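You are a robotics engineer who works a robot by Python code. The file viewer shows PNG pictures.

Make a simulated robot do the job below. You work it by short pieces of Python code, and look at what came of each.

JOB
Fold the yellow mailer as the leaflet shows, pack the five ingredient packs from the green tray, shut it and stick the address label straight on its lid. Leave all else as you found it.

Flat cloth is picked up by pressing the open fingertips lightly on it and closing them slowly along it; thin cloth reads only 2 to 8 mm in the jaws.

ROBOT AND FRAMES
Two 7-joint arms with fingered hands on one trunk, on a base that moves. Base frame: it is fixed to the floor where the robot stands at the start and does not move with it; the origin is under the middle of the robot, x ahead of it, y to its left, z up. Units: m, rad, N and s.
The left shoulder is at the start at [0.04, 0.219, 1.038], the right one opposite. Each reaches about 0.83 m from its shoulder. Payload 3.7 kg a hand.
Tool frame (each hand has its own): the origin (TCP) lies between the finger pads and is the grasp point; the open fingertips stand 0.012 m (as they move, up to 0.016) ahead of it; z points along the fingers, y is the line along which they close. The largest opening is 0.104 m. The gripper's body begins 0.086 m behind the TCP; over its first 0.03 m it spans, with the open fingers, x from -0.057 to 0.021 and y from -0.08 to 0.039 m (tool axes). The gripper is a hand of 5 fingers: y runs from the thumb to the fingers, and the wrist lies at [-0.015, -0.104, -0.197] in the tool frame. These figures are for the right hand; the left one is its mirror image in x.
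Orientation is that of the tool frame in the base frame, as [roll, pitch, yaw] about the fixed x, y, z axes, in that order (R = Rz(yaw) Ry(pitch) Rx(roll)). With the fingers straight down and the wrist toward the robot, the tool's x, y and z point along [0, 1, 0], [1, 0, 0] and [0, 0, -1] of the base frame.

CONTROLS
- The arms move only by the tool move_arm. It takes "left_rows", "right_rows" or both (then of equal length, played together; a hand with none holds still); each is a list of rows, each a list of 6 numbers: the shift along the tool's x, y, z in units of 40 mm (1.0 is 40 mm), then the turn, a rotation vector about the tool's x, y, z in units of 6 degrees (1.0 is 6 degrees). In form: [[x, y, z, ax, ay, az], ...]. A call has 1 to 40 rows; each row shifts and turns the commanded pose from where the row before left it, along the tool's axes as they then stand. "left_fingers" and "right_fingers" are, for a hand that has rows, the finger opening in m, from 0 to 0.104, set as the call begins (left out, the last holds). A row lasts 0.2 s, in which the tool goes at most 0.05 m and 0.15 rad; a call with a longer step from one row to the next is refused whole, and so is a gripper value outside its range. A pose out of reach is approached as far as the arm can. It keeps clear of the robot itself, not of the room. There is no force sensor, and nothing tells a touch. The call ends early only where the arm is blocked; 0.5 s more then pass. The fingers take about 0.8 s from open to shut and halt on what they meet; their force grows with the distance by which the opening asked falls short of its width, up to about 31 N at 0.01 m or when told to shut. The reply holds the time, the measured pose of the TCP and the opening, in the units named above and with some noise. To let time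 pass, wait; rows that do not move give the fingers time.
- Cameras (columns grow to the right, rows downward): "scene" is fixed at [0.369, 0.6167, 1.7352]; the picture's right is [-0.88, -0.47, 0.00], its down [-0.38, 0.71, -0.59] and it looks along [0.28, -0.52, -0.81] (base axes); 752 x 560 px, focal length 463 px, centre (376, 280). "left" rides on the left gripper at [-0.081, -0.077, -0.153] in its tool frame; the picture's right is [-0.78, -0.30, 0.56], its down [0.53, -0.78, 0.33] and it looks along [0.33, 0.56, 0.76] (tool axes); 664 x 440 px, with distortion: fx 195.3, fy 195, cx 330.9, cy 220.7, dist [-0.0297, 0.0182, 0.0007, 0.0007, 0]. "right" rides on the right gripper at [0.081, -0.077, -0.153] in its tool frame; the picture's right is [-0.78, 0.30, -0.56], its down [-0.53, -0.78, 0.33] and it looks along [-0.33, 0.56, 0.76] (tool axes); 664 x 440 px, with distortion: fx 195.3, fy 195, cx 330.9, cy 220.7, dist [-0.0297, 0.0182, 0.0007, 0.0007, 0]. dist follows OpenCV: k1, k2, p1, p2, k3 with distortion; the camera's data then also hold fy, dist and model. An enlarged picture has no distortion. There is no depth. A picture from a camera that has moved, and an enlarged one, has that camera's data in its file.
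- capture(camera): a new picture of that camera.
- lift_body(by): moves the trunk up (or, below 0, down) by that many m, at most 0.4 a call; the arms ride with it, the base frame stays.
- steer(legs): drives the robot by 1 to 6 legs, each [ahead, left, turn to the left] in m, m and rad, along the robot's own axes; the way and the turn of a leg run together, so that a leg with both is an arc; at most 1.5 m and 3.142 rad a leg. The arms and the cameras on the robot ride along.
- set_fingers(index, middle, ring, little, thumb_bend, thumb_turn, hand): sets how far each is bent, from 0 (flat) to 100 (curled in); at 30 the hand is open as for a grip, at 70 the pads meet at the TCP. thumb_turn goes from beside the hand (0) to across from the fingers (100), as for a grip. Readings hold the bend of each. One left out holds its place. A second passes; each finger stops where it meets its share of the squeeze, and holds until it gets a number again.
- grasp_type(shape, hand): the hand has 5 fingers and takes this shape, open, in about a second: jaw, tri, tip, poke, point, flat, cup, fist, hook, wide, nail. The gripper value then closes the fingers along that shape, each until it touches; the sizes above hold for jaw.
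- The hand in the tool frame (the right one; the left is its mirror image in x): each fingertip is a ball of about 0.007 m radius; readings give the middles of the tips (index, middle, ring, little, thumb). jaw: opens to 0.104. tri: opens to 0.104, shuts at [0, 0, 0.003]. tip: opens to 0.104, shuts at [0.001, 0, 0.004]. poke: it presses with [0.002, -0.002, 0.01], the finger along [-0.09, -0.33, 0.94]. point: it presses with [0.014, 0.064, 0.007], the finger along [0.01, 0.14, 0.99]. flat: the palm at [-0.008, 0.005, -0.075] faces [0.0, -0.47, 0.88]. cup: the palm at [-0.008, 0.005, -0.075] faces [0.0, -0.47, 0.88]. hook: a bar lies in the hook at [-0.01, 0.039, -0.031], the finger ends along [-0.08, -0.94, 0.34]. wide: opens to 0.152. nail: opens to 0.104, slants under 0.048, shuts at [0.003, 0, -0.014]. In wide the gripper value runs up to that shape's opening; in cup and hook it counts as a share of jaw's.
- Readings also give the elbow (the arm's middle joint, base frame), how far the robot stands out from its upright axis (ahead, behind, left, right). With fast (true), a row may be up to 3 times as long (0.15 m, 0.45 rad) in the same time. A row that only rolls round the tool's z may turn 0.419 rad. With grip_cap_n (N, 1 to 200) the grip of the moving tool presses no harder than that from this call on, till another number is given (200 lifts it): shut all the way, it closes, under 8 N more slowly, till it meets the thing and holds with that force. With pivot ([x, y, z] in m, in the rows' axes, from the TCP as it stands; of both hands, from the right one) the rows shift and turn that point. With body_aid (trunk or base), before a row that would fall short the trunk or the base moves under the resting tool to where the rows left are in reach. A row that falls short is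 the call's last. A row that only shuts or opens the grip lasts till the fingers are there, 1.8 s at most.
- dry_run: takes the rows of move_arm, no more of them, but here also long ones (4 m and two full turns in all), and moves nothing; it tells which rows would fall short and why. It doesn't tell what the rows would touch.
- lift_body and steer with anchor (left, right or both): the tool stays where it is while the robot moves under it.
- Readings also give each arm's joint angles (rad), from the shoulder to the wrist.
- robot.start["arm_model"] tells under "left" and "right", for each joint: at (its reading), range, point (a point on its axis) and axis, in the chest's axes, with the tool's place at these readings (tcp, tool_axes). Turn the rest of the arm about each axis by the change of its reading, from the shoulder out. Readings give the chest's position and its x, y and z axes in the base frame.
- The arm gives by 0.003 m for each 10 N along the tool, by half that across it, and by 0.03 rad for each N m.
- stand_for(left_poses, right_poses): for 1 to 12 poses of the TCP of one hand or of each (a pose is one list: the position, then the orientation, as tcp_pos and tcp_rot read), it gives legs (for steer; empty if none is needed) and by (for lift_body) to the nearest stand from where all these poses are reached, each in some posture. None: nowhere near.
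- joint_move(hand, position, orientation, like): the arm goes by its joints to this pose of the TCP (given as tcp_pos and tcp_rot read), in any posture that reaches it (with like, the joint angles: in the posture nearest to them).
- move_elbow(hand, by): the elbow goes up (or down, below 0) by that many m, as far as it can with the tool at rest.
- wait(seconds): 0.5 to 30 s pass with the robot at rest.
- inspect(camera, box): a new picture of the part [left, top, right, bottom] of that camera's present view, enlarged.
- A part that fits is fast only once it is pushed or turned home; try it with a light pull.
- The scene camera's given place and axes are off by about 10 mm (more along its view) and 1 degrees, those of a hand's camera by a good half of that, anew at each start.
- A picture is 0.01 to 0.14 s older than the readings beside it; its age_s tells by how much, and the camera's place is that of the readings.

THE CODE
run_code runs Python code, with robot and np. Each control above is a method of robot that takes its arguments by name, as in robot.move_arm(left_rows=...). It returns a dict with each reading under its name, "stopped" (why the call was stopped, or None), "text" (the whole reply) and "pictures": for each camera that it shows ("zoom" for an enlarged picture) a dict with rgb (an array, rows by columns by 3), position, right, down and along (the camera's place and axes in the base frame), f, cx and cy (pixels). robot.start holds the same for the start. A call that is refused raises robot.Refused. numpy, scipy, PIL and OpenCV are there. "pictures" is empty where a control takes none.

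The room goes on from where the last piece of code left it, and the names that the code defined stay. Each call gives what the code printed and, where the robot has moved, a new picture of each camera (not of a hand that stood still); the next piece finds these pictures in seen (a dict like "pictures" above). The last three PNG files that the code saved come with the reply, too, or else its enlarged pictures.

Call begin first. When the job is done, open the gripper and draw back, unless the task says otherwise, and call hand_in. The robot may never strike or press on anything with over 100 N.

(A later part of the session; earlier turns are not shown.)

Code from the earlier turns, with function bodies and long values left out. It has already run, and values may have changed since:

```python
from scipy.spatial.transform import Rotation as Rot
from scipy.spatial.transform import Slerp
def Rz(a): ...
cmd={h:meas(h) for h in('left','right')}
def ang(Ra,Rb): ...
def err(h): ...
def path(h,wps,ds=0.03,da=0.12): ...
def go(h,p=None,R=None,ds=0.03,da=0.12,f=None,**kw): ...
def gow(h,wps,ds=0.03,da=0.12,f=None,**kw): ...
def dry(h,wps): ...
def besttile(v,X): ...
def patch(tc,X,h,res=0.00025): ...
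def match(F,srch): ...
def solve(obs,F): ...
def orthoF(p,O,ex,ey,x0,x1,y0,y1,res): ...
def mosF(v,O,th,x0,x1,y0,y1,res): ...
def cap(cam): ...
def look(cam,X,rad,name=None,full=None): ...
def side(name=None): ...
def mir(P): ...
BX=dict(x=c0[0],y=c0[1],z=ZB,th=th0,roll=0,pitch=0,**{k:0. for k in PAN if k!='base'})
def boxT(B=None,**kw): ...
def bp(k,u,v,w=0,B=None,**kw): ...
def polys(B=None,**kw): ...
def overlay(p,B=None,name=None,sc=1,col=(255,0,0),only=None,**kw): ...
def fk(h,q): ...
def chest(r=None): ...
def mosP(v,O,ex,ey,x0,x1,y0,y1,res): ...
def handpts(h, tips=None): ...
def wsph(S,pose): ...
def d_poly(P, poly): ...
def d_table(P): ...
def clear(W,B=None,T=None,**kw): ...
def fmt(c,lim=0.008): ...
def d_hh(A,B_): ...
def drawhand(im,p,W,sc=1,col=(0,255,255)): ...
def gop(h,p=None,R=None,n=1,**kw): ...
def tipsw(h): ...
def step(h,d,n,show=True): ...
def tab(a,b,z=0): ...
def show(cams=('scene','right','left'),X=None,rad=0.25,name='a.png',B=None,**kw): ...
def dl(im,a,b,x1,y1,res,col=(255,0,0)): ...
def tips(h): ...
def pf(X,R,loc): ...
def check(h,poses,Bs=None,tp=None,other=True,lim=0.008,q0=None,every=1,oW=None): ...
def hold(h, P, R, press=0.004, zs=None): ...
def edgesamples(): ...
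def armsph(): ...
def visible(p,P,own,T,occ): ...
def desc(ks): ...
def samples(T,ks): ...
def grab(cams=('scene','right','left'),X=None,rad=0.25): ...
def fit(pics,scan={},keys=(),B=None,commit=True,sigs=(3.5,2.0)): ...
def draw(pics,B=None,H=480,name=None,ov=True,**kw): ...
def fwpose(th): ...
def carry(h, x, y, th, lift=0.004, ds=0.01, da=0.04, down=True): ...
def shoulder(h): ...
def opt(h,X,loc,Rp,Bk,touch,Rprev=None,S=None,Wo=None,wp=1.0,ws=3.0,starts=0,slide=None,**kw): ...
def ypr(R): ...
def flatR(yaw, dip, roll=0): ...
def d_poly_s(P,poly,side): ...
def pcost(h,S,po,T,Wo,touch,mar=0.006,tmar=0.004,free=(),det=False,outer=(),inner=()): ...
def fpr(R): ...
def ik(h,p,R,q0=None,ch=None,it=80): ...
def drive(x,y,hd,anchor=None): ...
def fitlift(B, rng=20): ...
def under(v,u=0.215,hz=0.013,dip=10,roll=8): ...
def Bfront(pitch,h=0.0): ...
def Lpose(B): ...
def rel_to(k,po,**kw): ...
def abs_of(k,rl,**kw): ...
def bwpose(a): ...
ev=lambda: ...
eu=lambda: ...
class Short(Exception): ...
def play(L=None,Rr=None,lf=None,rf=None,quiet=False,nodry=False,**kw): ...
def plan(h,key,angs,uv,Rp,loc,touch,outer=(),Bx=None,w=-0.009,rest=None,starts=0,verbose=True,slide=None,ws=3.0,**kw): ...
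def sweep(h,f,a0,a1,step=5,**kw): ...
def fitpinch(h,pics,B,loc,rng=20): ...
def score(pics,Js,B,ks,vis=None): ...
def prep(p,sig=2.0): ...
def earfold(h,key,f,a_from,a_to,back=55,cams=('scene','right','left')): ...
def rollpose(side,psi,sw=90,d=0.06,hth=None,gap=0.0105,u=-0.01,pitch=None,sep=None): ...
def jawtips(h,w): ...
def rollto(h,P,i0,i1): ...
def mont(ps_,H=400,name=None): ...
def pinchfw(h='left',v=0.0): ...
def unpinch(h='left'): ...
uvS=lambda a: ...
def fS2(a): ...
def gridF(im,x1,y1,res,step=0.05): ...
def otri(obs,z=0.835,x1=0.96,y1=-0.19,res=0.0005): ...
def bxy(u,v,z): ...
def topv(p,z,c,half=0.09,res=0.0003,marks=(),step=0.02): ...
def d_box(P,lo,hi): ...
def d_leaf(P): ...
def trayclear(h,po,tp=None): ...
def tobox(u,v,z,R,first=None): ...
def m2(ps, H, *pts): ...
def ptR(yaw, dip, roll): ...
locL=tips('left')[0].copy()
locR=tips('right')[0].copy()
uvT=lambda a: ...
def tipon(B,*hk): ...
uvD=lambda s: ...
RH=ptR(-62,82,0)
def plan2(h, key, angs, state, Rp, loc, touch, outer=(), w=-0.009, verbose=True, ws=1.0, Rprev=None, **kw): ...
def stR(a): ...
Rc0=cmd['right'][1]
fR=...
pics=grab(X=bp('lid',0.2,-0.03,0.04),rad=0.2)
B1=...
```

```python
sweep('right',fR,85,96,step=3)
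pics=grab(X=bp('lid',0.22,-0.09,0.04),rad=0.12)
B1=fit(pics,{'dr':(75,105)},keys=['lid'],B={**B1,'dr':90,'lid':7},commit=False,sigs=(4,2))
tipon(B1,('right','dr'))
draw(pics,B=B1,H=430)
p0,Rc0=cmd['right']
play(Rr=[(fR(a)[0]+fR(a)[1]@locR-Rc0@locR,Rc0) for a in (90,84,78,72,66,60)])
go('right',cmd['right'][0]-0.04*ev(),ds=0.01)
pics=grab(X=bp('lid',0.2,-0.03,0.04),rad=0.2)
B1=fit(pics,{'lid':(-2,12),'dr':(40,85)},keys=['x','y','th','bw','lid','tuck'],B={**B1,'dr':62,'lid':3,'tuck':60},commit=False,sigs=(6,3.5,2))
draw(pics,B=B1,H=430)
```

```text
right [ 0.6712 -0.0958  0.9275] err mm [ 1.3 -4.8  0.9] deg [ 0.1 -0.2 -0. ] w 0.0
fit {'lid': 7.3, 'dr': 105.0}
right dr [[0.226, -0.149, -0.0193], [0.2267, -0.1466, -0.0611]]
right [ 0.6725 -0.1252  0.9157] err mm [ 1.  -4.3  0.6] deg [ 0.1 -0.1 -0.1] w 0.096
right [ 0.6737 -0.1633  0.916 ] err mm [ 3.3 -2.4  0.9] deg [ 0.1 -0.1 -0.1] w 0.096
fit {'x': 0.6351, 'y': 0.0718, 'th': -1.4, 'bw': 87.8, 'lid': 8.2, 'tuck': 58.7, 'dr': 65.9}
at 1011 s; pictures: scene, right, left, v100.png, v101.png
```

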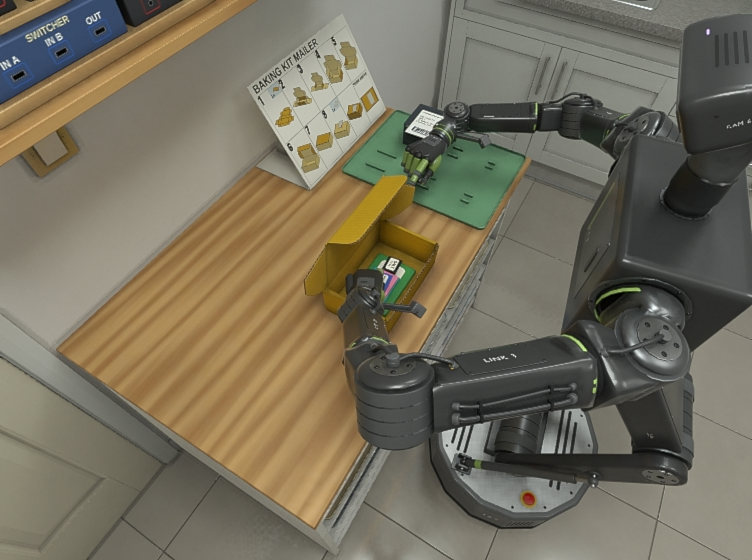

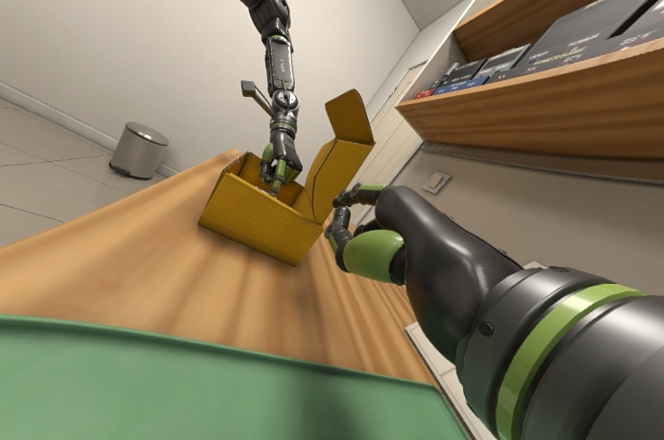

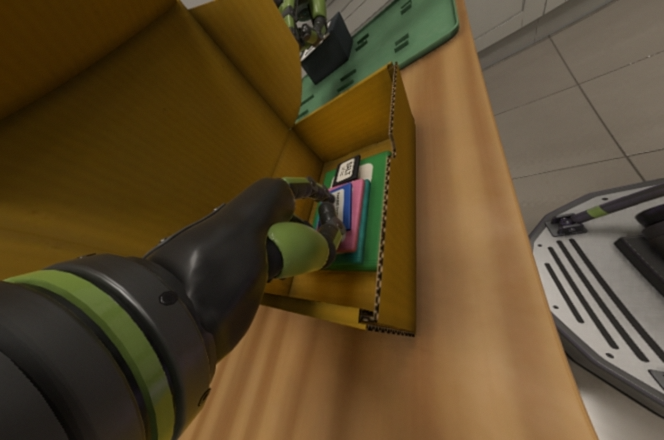

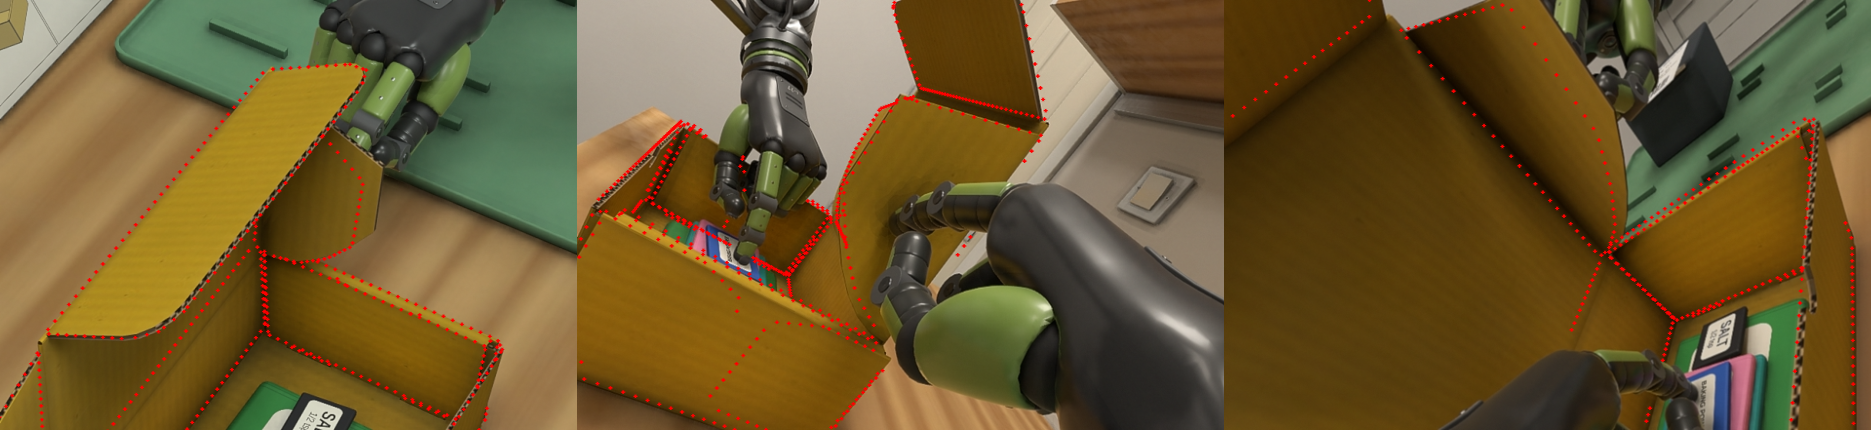

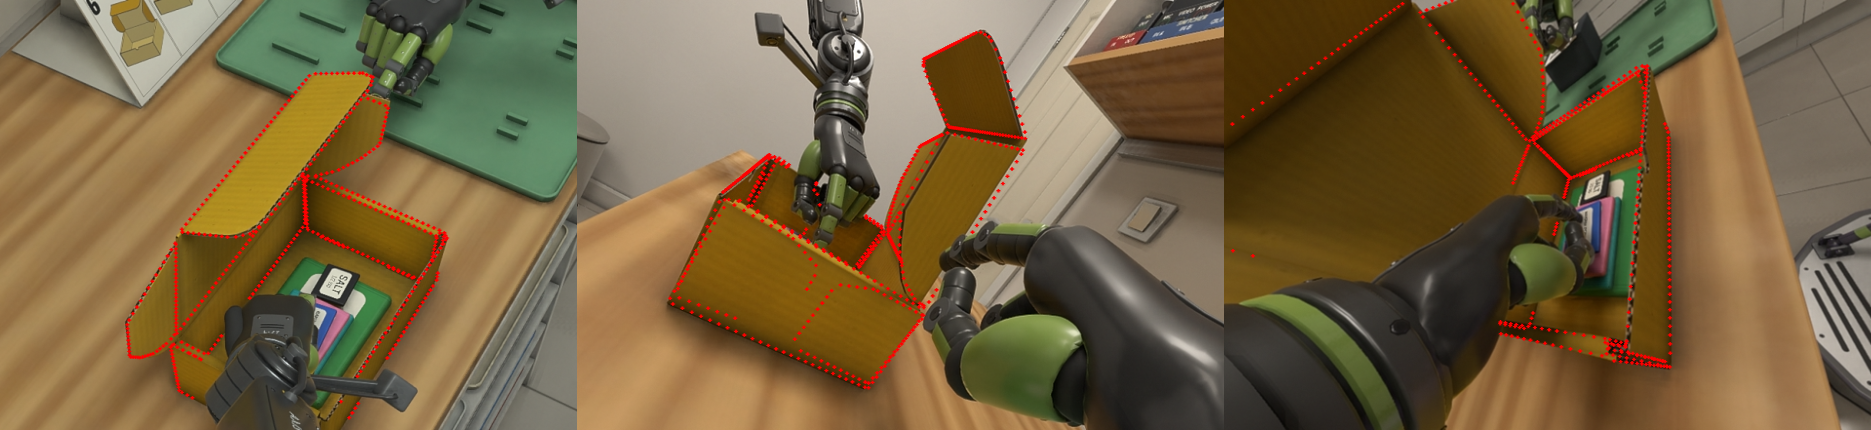

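```python
BX.update(B1);BX['tuck']=60
pl=cmd['left'][0].copy()
go('left',pl+[0,0,0.02],RH,ds=0.007)
gow('left',[(pl+[-0.015,0,0.09],RH),(np.array([0.60,0.26,1.0]),RH)])
Xs=bxy(0.0,0.012,0.8585+0.007)
for Rp in (ptR(50,82,0),ptR(62,82,0)):
    poH,c=opt('right',Xs,locR,Rp,{**BX,'lid':20},None,mar=0.009)
    print(fpr(Rz(-BX['th'])@poH[1]),c);check('right',[poH],Bs=[{'lid':20}],other=False,lim=0.025)
def stL(a):
    u=np.interp(a,[0,30,60,95],[0.214,0.214,0.215,0.222]);v=np.interp(a,[0,30,60,95],[0.165,0.164,0.162,0.158]);L=np.interp(a,[0,15,30,45,60,75,95],[8.2,14,18,17.5,14,11,9])
    return u,v,{'lid':L,'dl':a}
fL=plan2('left','dl',[0,15,30,45,60,75,95,105],stL,lambda a:ptR(-104+0.25*a,52-0.08*a,0),locL,(['dl'],[0]),outer=('dl',),mar=0.004,ws=2.0)
```

```text
left [0.6204 0.1408 0.8731] err mm [-0.1  0.1  1.5] deg [ 0.4  0.  -0.6] w 0.0959
left [0.6007 0.259  1.0024] err mm [ 0.7 -1.   2.4] deg [ 0.4 -0.1 -0.6] w 0.0001
[50. 36.  0.] {}
0 {'lid': 20.0} [0.605 0.028 0.857] ik 0.1 m 0.45 fw:9.0(14) dr:20.1(20) 
[53. 34. -6.] {}
0 {'lid': 20.0} [0.611 0.025 0.856] ik 0.0 m 0.46 fw:11.1(14) dr:16.9(20) 
0 {'lid': np.float64(8.2), 'dl': 0} [0.722 0.235 0.961] [-73.  33. -21.] {'dl': 7.1} dl:0.3(0) ik 0.0 m 0.67
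15 {'lid': np.float64(14.0), 'dl': 15} [0.702 0.235 0.958] [-76.  26. -14.] {'dl': 0.9} dl:0.6(0) ik 0.0 m 0.78
30 {'lid': np.float64(18.0), 'dl': 30} [0.685 0.232 0.953] [-76.  20.  -7.] {} dl:0.8(0) ik 0.0 m 0.85
45 {'lid': np.float64(17.5), 'dl': 45} [0.673 0.225 0.951] [-75.  16.  -3.] {} dl:0.9(0) ik 0.0 m 0.89
60 {'lid': np.float64(14.0), 'dl': 60} [0.667 0.215 0.952] [-75.  13.  -0.] {} dl:1.0(0) ik 0.0 m 0.92
75 {'lid': np.float64(11.0), 'dl': 75} [0.663 0.203 0.957] [-75.  10.   1.] {} dl:1.1(0) ik 0.0 m 0.95
95 {'lid': np.float64(9.0), 'dl': 95} [0.662 0.186 0.962] [-75.   7.   1.] {} dl:1.1(0) ik 0.0 m 0.97
105 {'lid': np.float64(9.0), 'dl': 105} [0.661 0.177 0.962] [-75.   4.   1.] {} dl:1.1(0) ik 0.0 m 0.97
at 1015 s; pictures: scene, left
```

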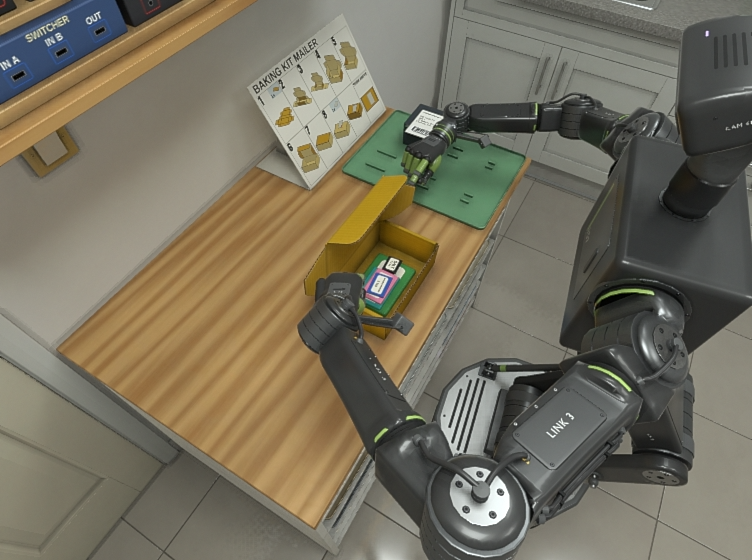

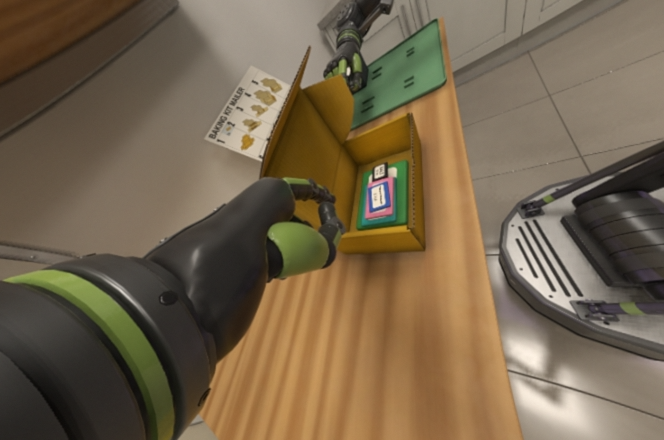

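```python
RHr=poH[1]
wR=[(np.array([0.60,-0.17,0.96]),RHr),(poH[0]+[-0.03,-0.03,0.09],RHr),(poH[0]+[-0.005,0,0.06],RHr),(poH[0]+[0,0,0.014],RHr)]
check('right',path('right',wR),every=2,lim=0.012)
a0=fL(1,dw=-0.015)
wL=[(np.array([0.65,0.36,1.0]),a0[1]),(a0[0]+[0.01,0.06,0.03],a0[1]),a0]
check('left',path('left',wL),every=2,lim=0.012)
print(dry('right',wR+[poH]).split('\n')[0],dry('left',wL).split('\n')[0])
```

```text
0 {} [ 0.66  -0.162  0.922] ik 0.1 m 0.53  
2 {} [ 0.64  -0.165  0.934] ik 0.0 m 0.66  
4 {} [ 0.62  -0.167  0.947] ik 0.0 m 0.43  
6 {} [ 0.6  -0.17  0.96] ik 0.0 m 0.25  
8 {} [ 0.594 -0.115  0.955] ik 0.0 m 0.19  
10 {} [ 0.587 -0.06   0.951] ik 0.0 m 0.17 dr:2.0(13) 
12 {} [ 0.581 -0.005  0.946] ik 0.0 m 0.20  
14 {} [0.606 0.025 0.916] ik 0.0 m 0.35  
16 {} [0.611 0.025 0.87 ] ik 0.0 m 0.43  
0 {} [0.612 0.285 1.   ] ik 0.0 m 0.60  
2 {} [0.638 0.335 1.   ] ik 0.0 m 0.80  
4 {} [0.676 0.358 0.993] ik 0.0 m 0.63  
6 {} [0.727 0.355 0.979] ik 0.0 m 0.39  
8 {} [0.721 0.315 0.959] ik 0.0 m 0.64  
9 {} [0.717 0.295 0.949] ik 0.0 m 0.72 dl:11.8(4) 
every row is in reach every row is in reach
at 1015 s; pictures: scene
```

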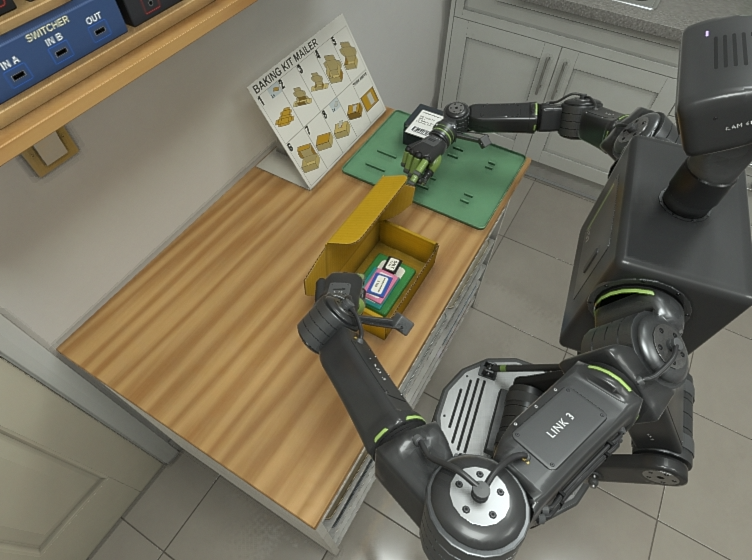

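```python
wR=[(np.array([0.585,-0.17,0.95]),RHr),(np.array([0.562,-0.06,0.945]),RHr),(poH[0]+[-0.035,-0.02,0.08],RHr),(poH[0]+[-0.005,0,0.055],RHr),(poH[0]+[0,0,0.014],RHr)]
check('right',path('right',wR),every=2,lim=0.012)
gow('left',wL)
gow('right',wR)
gop('right',poH[0]+[0,0,0.010],RHr)
go('right',cmd['right'][0]+[0,0,-0.0155],RHr,ds=0.005)
print(tipsw('right')[0])
gop('left',*fL(1,dw=-0.005))
print(tipsw('left')[0],bp('dl',0.214,0.165,-0.009))
```

```text
0 {} [ 0.658 -0.162  0.92 ] ik 0.1 m 0.52  
2 {} [ 0.634 -0.165  0.93 ] ik 0.0 m 0.65  
4 {} [ 0.609 -0.167  0.94 ] ik 0.0 m 0.40  
6 {} [ 0.585 -0.17   0.95 ] ik 0.0 m 0.20  
8 {} [ 0.574 -0.115  0.948] ik 0.0 m 0.13  
10 {} [ 0.562 -0.06   0.945] ik 0.0 m 0.09  
12 {} [ 0.571 -0.016  0.939] ik 0.0 m 0.16  
14 {} [0.591 0.015 0.924] ik 0.0 m 0.28  
16 {} [0.609 0.025 0.891] ik 0.0 m 0.39  
17 {} [0.611 0.025 0.87 ] ik 0.0 m 0.43  
left [0.7174 0.2921 0.949 ] err mm [ 0.1 -2.7  0.1] deg [ 0.4  0.1 -0.3] w 0.0001
right [0.6171 0.0228 0.8728] err mm [ 5.9 -2.7  2.6] deg [-0.1  0.1  0.1] w 0.096
right [0.6104 0.0258 0.8679] err mm [-0.8  0.3  1.7] deg [-0.1  0.1  0.1] w 0.096
right [0.61   0.0261 0.8533] err mm [-1.2  0.6  2.6] deg [ 0.8 -0.7  0.1] w 0.096
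[0.6346 0.0866 0.8643]
left [0.7089 0.2946 0.9482] err mm [ 1.5 -0.3  0.5] deg [ 0.  -0.  -0.2] w 0.0001
[0.727  0.2354 0.9629] [0.7201 0.235  0.961 ]
at 1026 s; pictures: scene, right, left
```

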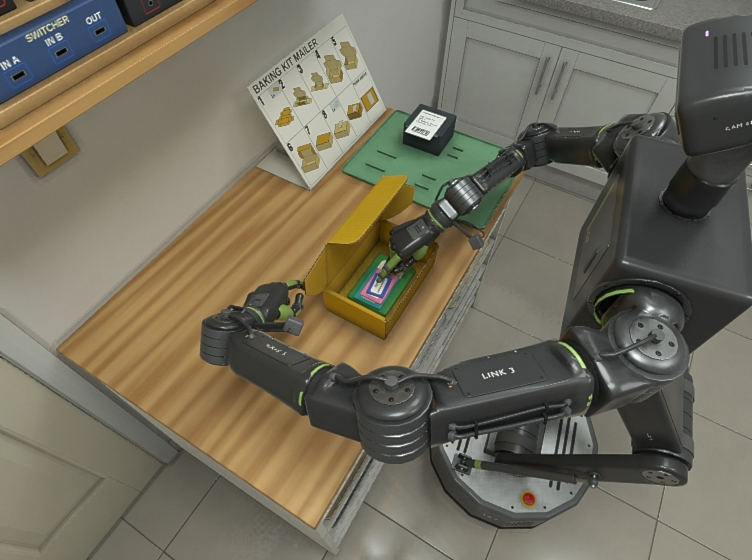

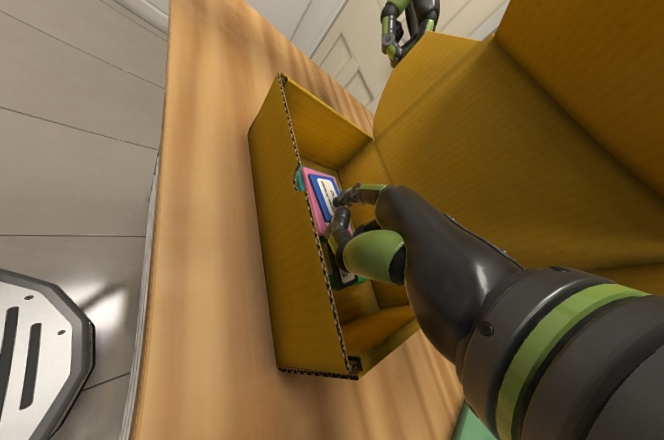

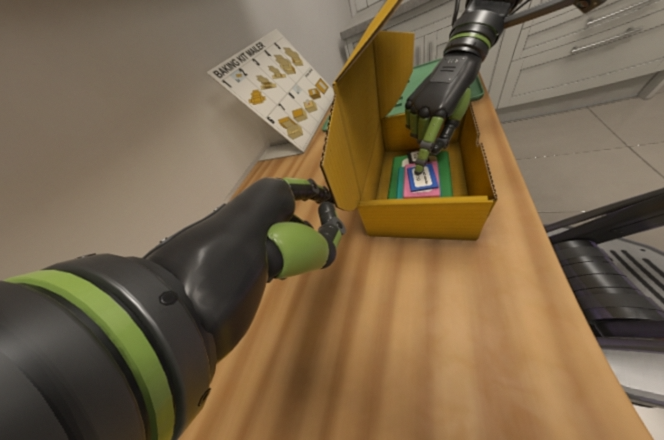

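```python
go('right',cmd['right'][0]+[0,0,-0.002],RHr);print(tipsw('right')[0])
go('left',*fL(1),quiet=True)
sweep('left',fL,1,30,step=2.5)
sweep('left',fL,30,50,step=3)
pics=grab(X=bp('lid',0.2,0.03,0.04),rad=0.2)
B1=fit(pics,{'lid':(8,30),'dl':(20,65)},keys=['x','y','th','bw','lid','tuck'],B={**BX,'dl':42,'lid':18},commit=False,sigs=(6,3.5,2))
tipon(B1,('left','dl'))
draw(pics,B=B1,H=430)
```

```text
right [0.611  0.0268 0.8534] err mm [-0.2  1.3  4.7] deg [ 1.1 -0.9  0. ] w 0.0959
[0.6349 0.0864 0.8651]
left [0.6816 0.2929 0.9298] err mm [1.  2.7 3.2] deg [-0.3 -0.2  0.4] w 0.0001
left [0.6716 0.2805 0.9221] err mm [0.8 2.3 1.6] deg [-0.2  0.  -0. ] w 0.0959
fit {'x': 0.6365, 'y': 0.0716, 'th': -1.6, 'bw': 88.0, 'lid': 16.2, 'tuck': 59.0, 'dl': 48.3}
left dl [[0.2167, 0.1656, -0.0094], [0.2274, 0.2004, -0.0308]]
at 1032 s; pictures: scene, right, left, v102.png
```

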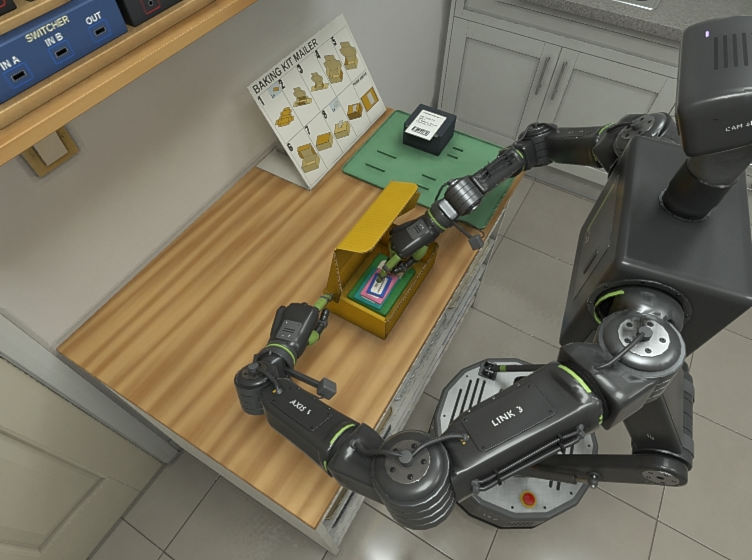

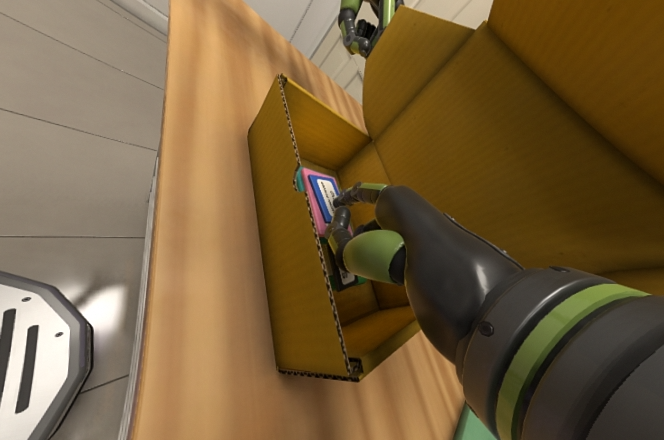

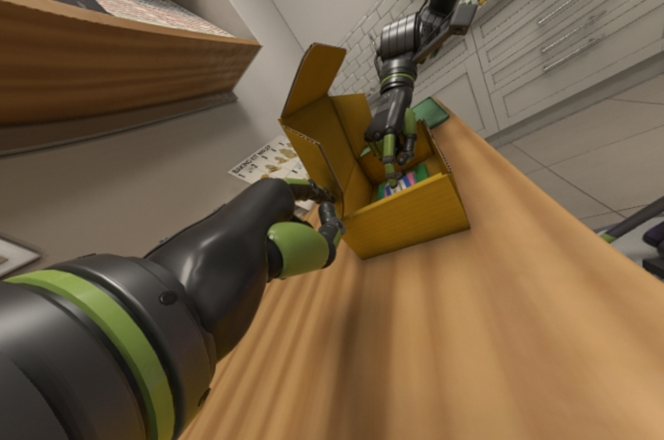

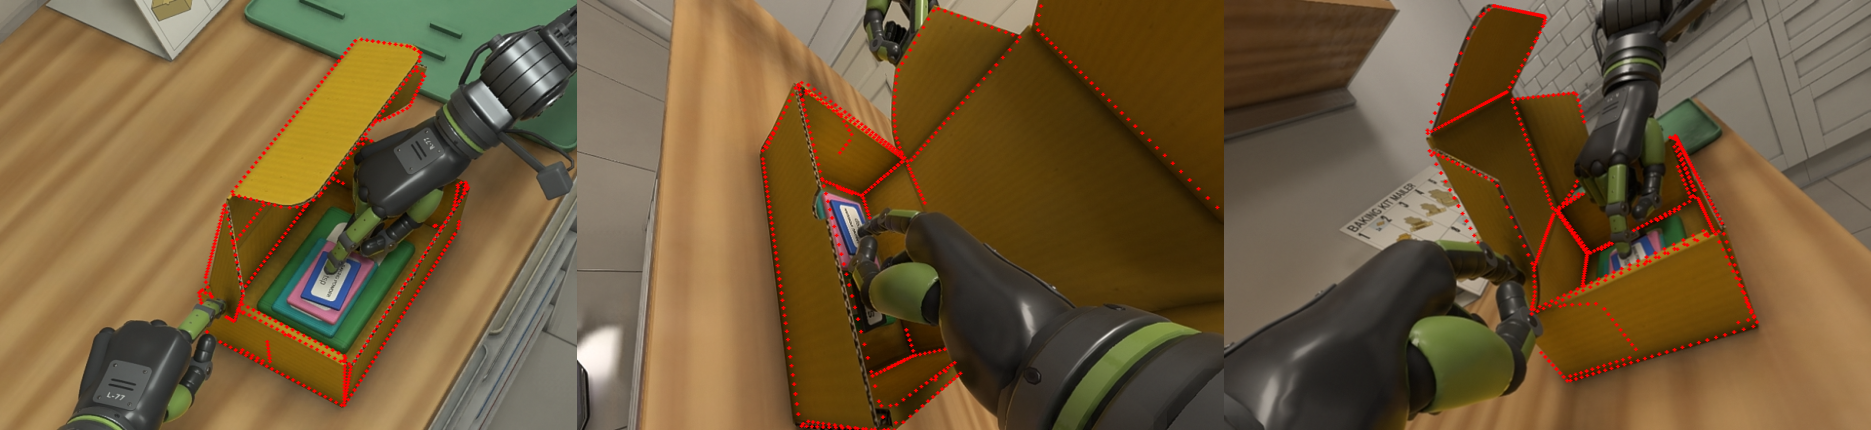

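```python
sweep('left',fL,50,92,step=3)
pics=grab(X=bp('lid',0.2,0.03,0.04),rad=0.2)
B1=fit(pics,keys=['x','y','th','bw','lid','tuck','dl'],B={**B1,'dl':89,'lid':10},commit=False,sigs=(6,3.5,2))
tipon(B1,('left','dl'))
draw(pics,B=B1,H=430)
p0,Rc0=cmd['left']
play(L=[(fL(a)[0]+fL(a)[1]@locL-Rc0@locL,Rc0) for a in (86,80,74,68,62)])
go('left',cmd['left'][0]+0.04*ev(),ds=0.01)
pr=cmd['right'][0].copy()
go('right',pr+[0,0,0.02],RHr,ds=0.007)
gow('right',[(poH[0]+[-0.005,0,0.055],RHr),(poH[0]+[-0.035,-0.02,0.08],RHr),(np.array([0.562,-0.06,0.945]),RHr),(np.array([0.585,-0.17,0.95]),RHr)])
pics=grab(X=bp('lid',0.2,0.0,0.04),rad=0.2)
B1=fit(pics,{'lid':(2,18),'dl':(45,85),'dr':(45,85)},keys=['x','y','th','bw','lid','tuck','fw'],B={**B1,'dl':64,'lid':9},commit=False,sigs=(6,3.5,2))
draw(pics,B=B1,H=430)
```

```text
left [0.6648 0.2422 0.9257] err mm [0.4 1.4 1.3] deg [ 0.  -0.1 -0.2] w 0.0
fit {'x': 0.6371, 'y': 0.0712, 'th': -1.4, 'bw': 87.3, 'lid': 8.9, 'tuck': 58.2, 'dl': 90.0}
left dl [[0.2222, 0.1616, -0.0086], [0.2254, 0.176, -0.0496]]
left [0.6695 0.2648 0.9173] err mm [ 0.5 -0.9  1.7] deg [ 0.  -0.  -0.1] w 0.0959
left [0.6699 0.3049 0.9164] err mm [-0.1 -0.8  0.8] deg [-0.1 -0.1 -0.2] w 0.0959
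right [0.6113 0.026  0.868 ] err mm [ 0.1  0.5 -0.7] deg [ 0.2 -0.2 -0. ] w 0.0959
right [ 0.5826 -0.1684  0.9499] err mm [-2.4  1.6 -0.1] deg [ 0.2 -0.2 -0.1] w 0.0959
fit {'x': 0.6352, 'y': 0.0727, 'th': -1.6, 'bw': 86.7, 'lid': 9.5, 'tuck': 60.0, 'fw': 88.1, 'dl': 60.3, 'dr': 62.7}
at 1043 s; pictures: scene, right, left, v103.png, v104.png
```

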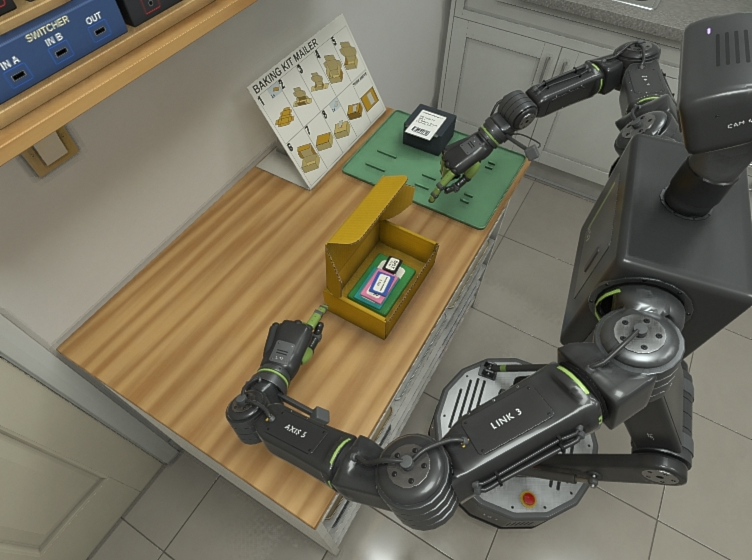

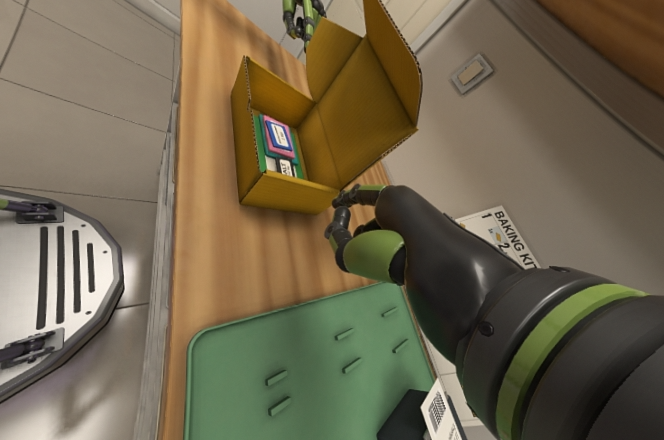

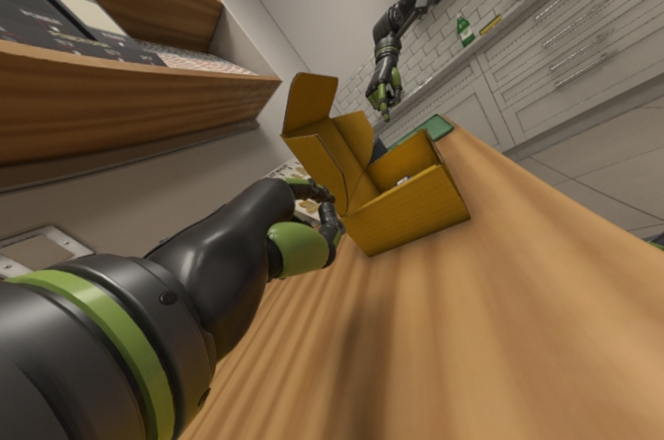

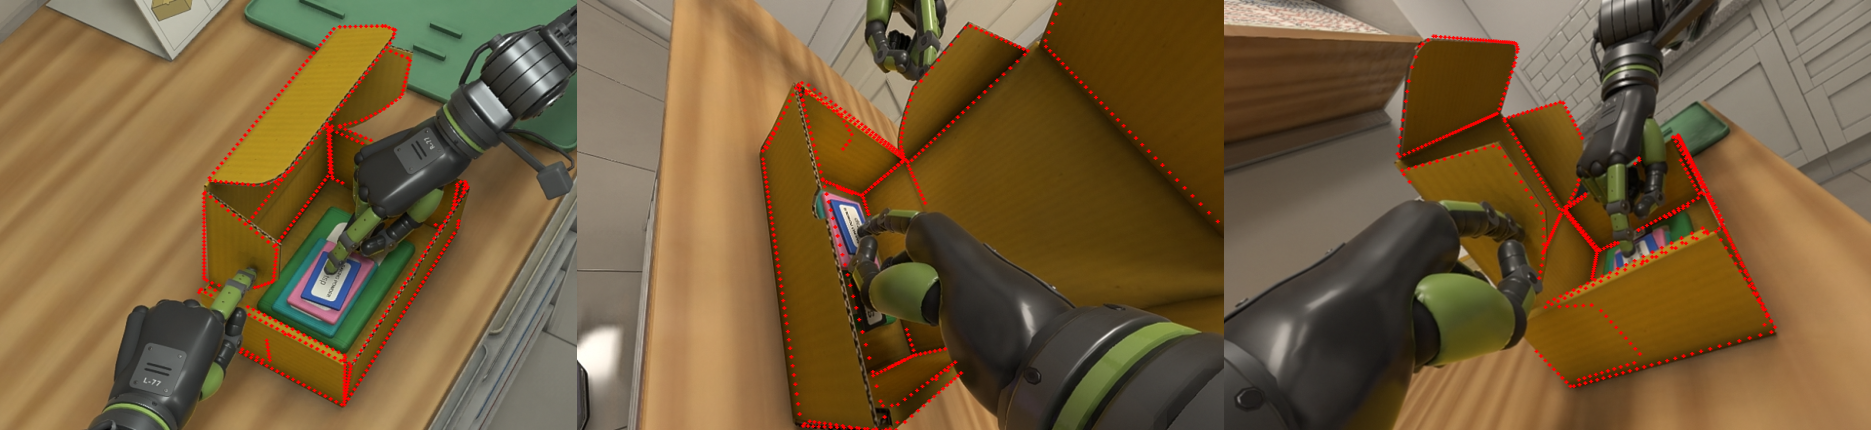

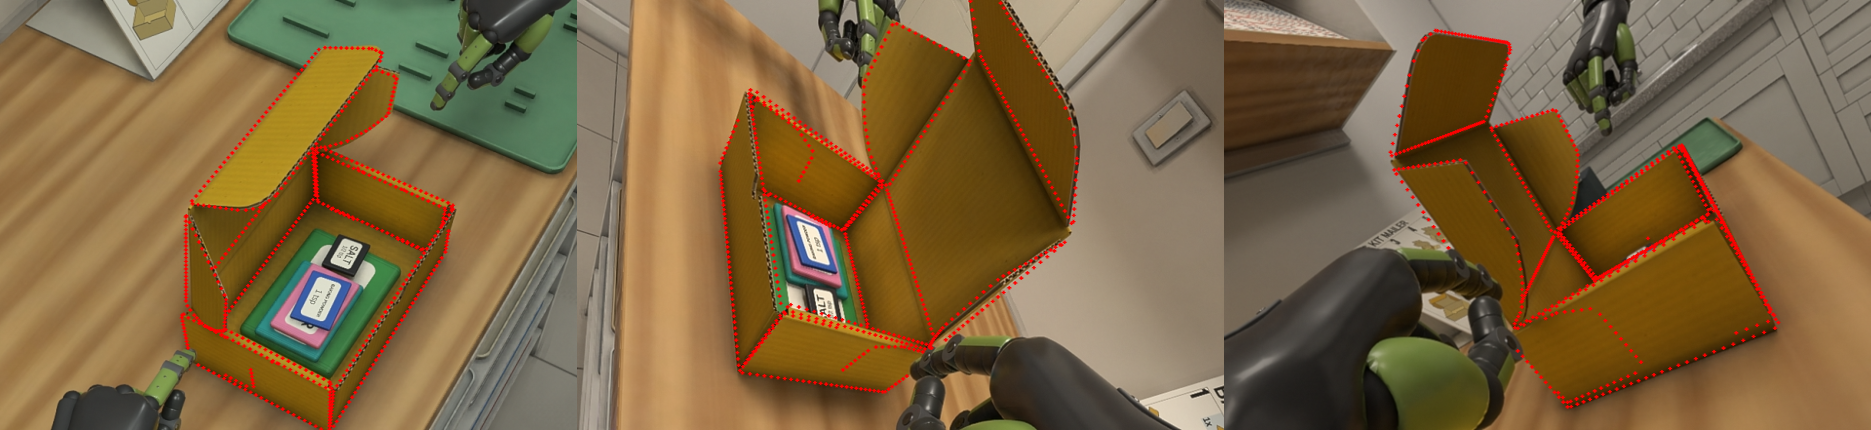

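```python
BX.update(B1)
RCr=ptR(86,48,0);RCl=ptR(-82,48,0)
def CR(L,a,w=-0.0085,u=0.268,r=0.046): return pf(bp('dr',u,-0.110-r,w,lid=L,dr=a),RCr,locR)
def CL(L,a,w=-0.0085,u=0.268,r=0.046): return pf(bp('dl',u,0.110+r,w,lid=L,dl=a),RCl,locL)
seq=[(9.5,62),(9.5,80),(9.5,95),(25,95),(40,95),(52,95),(58,95)]
check('right',[CR(*s) for s in seq],Bs=[{'lid':s[0],'dr':s[1],'dl':s[1]} for s in seq],other=False,lim=0.015)
check('left',[CL(*s) for s in seq],Bs=[{'lid':s[0],'dr':s[1],'dl':s[1]} for s in seq],other=False,lim=0.015)
wR=[(CR(9.5,62,w=-0.05)[0]+[-0.02,-0.01,0],RCr),CR(9.5,62,w=-0.018)]
wL=[CL(9.5,60,w=-0.05),CL(9.5,60,w=-0.018)]
check('right',path('right',wR),every=2,lim=0.012);check('left',path('left',wL),every=2,lim=0.012)
print(dry('right',wR+[CR(*s) for s in seq]).split('\n')[0],dry('left',wL+[CL(*s) for s in seq]).split('\n')[0])
```

```text
0 {'lid': 9.5, 'dr': 62.0, 'dl': 62.0} [ 0.673 -0.115  0.968] ik 0.2 m 0.46 dr:-0.5(0) 
1 {'lid': 9.5, 'dr': 80.0, 'dl': 80.0} [ 0.666 -0.102  0.967] ik 0.1 m 0.60 dr:-0.2(0) 
2 {'lid': 9.5, 'dr': 95.0, 'dl': 95.0} [ 0.664 -0.09   0.967] ik 0.0 m 0.70 dr:0.0(0) 
3 {'lid': 25.0, 'dr': 95.0, 'dl': 95.0} [ 0.638 -0.089  0.948] ik 0.0 m 0.76 dr:0.0(0) 
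4 {'lid': 40.0, 'dr': 95.0, 'dl': 95.0} [ 0.619 -0.089  0.923] ik 0.0 m 0.80 dr:0.0(0) 
5 {'lid': 52.0, 'dr': 95.0, 'dl': 95.0} [ 0.608 -0.088  0.9  ] ik 0.0 m 0.80 dr:0.0(0) 
6 {'lid': 58.0, 'dr': 95.0, 'dl': 95.0} [ 0.605 -0.088  0.888] ik 0.0 m 0.82 dr:0.0(0) 
0 {'lid': 9.5, 'dr': 62.0, 'dl': 62.0} [0.681 0.259 0.968] ik 0.0 m 0.67 dl:0.3(0) 
1 {'lid': 9.5, 'dr': 80.0, 'dl': 80.0} [0.673 0.246 0.967] ik 0.0 m 0.73 dl:0.2(0) 
2 {'lid': 9.5, 'dr': 95.0, 'dl': 95.0} [0.67  0.235 0.967] ik 0.0 m 0.77 dl:0.1(0) 
3 {'lid': 25.0, 'dr': 95.0, 'dl': 95.0} [0.644 0.235 0.948] ik 0.0 m 0.82 dl:0.1(0) 
4 {'lid': 40.0, 'dr': 95.0, 'dl': 95.0} [0.625 0.236 0.923] ik 0.0 m 0.84 dl:0.1(0) 
5 {'lid': 52.0, 'dr': 95.0, 'dl': 95.0} [0.615 0.236 0.9  ] ik 0.0 m 0.84 dl:0.1(0) 
6 {'lid': 58.0, 'dr': 95.0, 'dl': 95.0} [0.611 0.236 0.888] ik 0.0 m 0.84 dl:0.1(0) tl:14.9(0) 
0 {} [ 0.597 -0.169  0.953] ik 0.0 m 0.29  
2 {} [ 0.622 -0.167  0.959] ik 0.0 m 0.51  
4 {} [ 0.647 -0.164  0.964] ik 0.1 m 0.57  
6 {} [ 0.671 -0.162  0.97 ] ik 0.0 m 0.65  
8 {} [ 0.677 -0.123  0.969] ik 0.0 m 0.71 dr:9.6(0) 
0 {} [0.681 0.302 0.934] ik 0.0 m 0.67  
2 {} [0.703 0.295 0.971] ik 0.0 m 0.44  
4 {} [0.687 0.268 0.969] ik 0.0 m 0.61 dl:10.0(0) 
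every row is in reach every row is in reach
at 1043 s; pictures: scene
```

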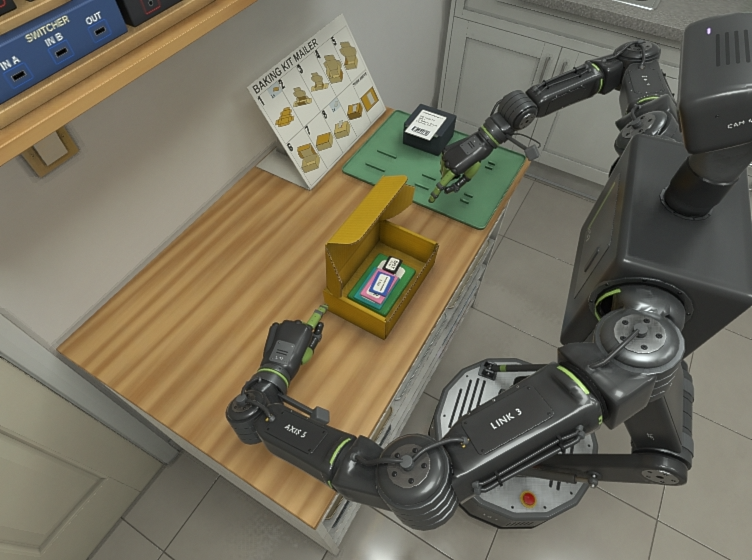

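```python
gow('right',wR);gow('left',wL)
gop('right',*CR(9.5,61,w=-0.013));gop('left',*CL(9.5,61,w=-0.013))
A=np.linspace(61,92,11)
play(L=[CL(9.5,a) for a in A],Rr=[CR(9.5,a) for a in A])
pics=grab(X=bp('lid',0.2,0.0,0.04),rad=0.2)
B1=fit(pics,keys=['x','y','th','bw','lid','tuck','dl','dr'],B={**BX,'dl':90,'dr':90},commit=False,sigs=(6,3.5,2))
tipon(B1,('left','dl'),('right','dr'),('left','lid'),('right','lid'))
draw(pics,B=B1,H=430)
```

```text
right [ 0.6739 -0.1219  0.9676] err mm [-3.2  1.3 -1. ] deg [ 0.1 -0.  -0.1] w 0.0959
left [0.6879 0.268  0.9689] err mm [ 1.1 -0.2  0.1] deg [-0.2  0.  -0.1] w 0.0959
right [ 0.6751 -0.1189  0.9691] err mm [-0.3  0.4  0.7] deg [ 0.   0.1 -0.2] w 0.0959
left [0.684  0.2629 0.9671] err mm [ 0.4 -0.5 -1.4] deg [-0.2  0.   0.1] w 0.0959
left [0.6695 0.2363 0.9676] err mm [-1.1 -0.6  0.5] deg [-0.2  0.   0.2] w 0.0959
right [ 0.6648 -0.0919  0.9682] err mm [0.9 0.3 1.1] deg [ 0.2  0.2 -0.2] w 0.0959
fit {'x': 0.6319, 'y': 0.0723, 'th': -1.5, 'bw': 87.4, 'lid': 9.7, 'tuck': 59.9, 'dl': 90.4, 'dr': 90.4}
left dl [[0.2679, 0.1506, -0.0077], [0.2677, 0.1606, -0.0488]]
right dr [[0.2693, -0.1491, -0.0053], [0.2696, -0.1564, -0.0475]]
left lid [[0.2679, 0.1174, 0.0407], [0.2677, 0.1584, 0.051]]
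right lid [[0.2693, -0.1151, 0.0391], [0.2696, -0.1572, 0.0468]]
at 1052 s; pictures: scene, right, left, v105.png
```

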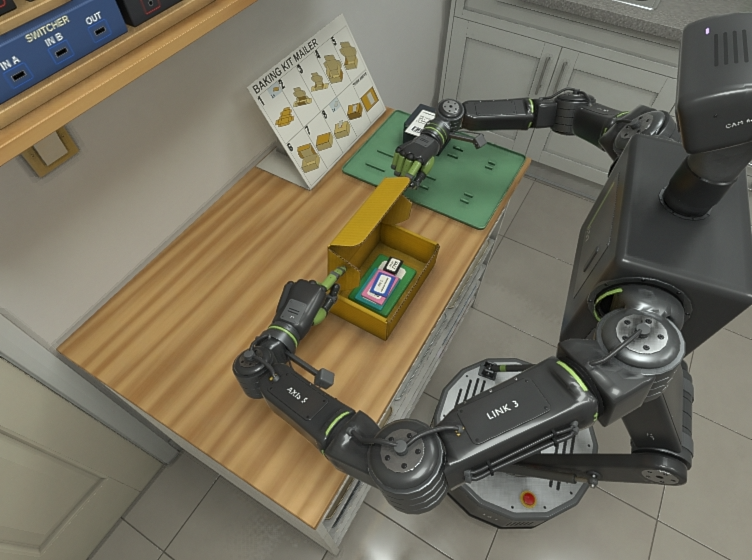

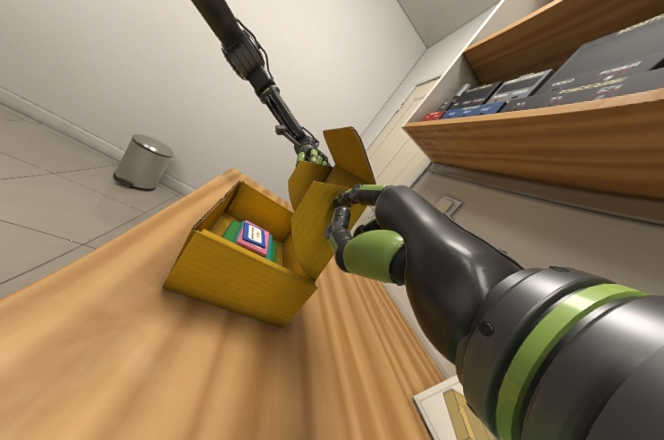

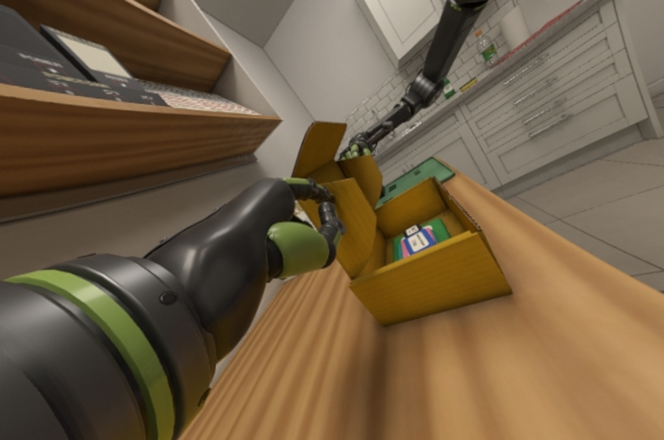

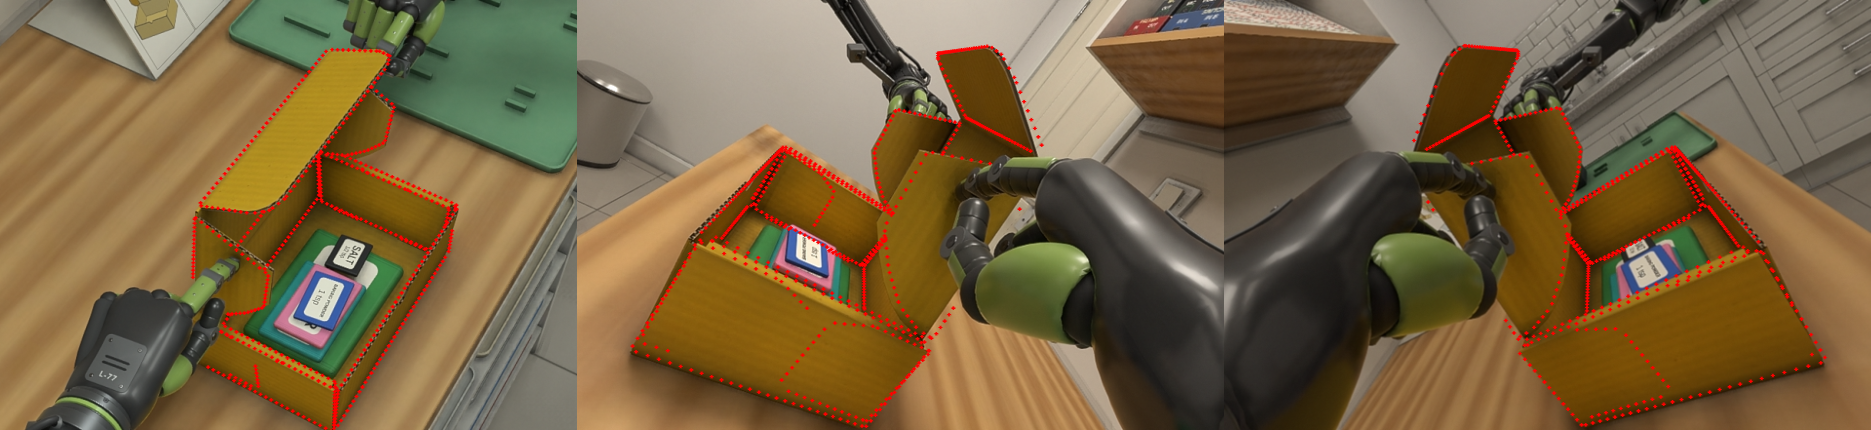

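```python
BX.update(B1)
Rl_,tl_=boxT()['lid']
qL=(cmd['left'][0]+cmd['left'][1]@locL-tl_)@Rl_;qR=(cmd['right'][0]+cmd['right'][1]@locR-tl_)@Rl_
qL[1]-=0.0012;qR[1]+=0.0005;print(qL,qR)
L0=BX['lid'];bw0=BX['bw']
def arc(L):
    bw=np.interp(L,[L0,L0+15],[bw0,89.0]);kw=dict(lid=L-(bw-bw0),bw=bw)
    return pf(bp('lid',*qL,**kw),RCl,locL),pf(bp('lid',*qR,**kw),RCr,locR)
def swing(La,Lb,st=2.0):
    A=np.linspace(La,Lb,int(np.ceil(abs(Lb-La)/st))+1)
    play(L=[arc(a)[0] for a in A],Rr=[arc(a)[1] for a in A])
swing(L0,30)
pics=grab(X=bp('lid',0.2,0.0,0.04,lid=30),rad=0.2)
B1=fit(pics,{'lid':(10,36)},keys=['x','y','th','bw','lid','tuck','dl','dr'],B={**BX,'dl':93,'dr':93,'lid':28,'bw':89},commit=False,sigs=(6,3.5,2))
tipon(B1,('left','lid'),('right','lid'))
draw(pics,B=B1,H=430)
mont([look('left',bp('base',0.05,0.112,0.085),0.05),look('right',bp('base',0.05,-0.112,0.085),0.05)],500)
```

```text
[0.2681 0.1161 0.0404] [ 0.2681 -0.1159  0.0407]
left [0.6332 0.2373 0.9426] err mm [-2.   0.6  0.6] deg [-0.2  0.   0.2] w 0.0
right [ 0.6285 -0.0922  0.9425] err mm [-0.  -1.4  0.7] deg [ 0.3  0.1 -0.2] w 0.0
fit {'x': 0.6301, 'y': 0.072, 'th': -1.9, 'bw': 88.1, 'lid': 14.3, 'tuck': 59.3, 'dl': 93.3, 'dr': 93.7}
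left lid [[0.2541, 0.1178, 0.0691], [0.2549, 0.1587, 0.0797]]
right lid [[0.2539, -0.1167, 0.0667], [0.2553, -0.1582, 0.0733]]
at 1055 s; pictures: scene, right, left, v106.png, v107.png
```

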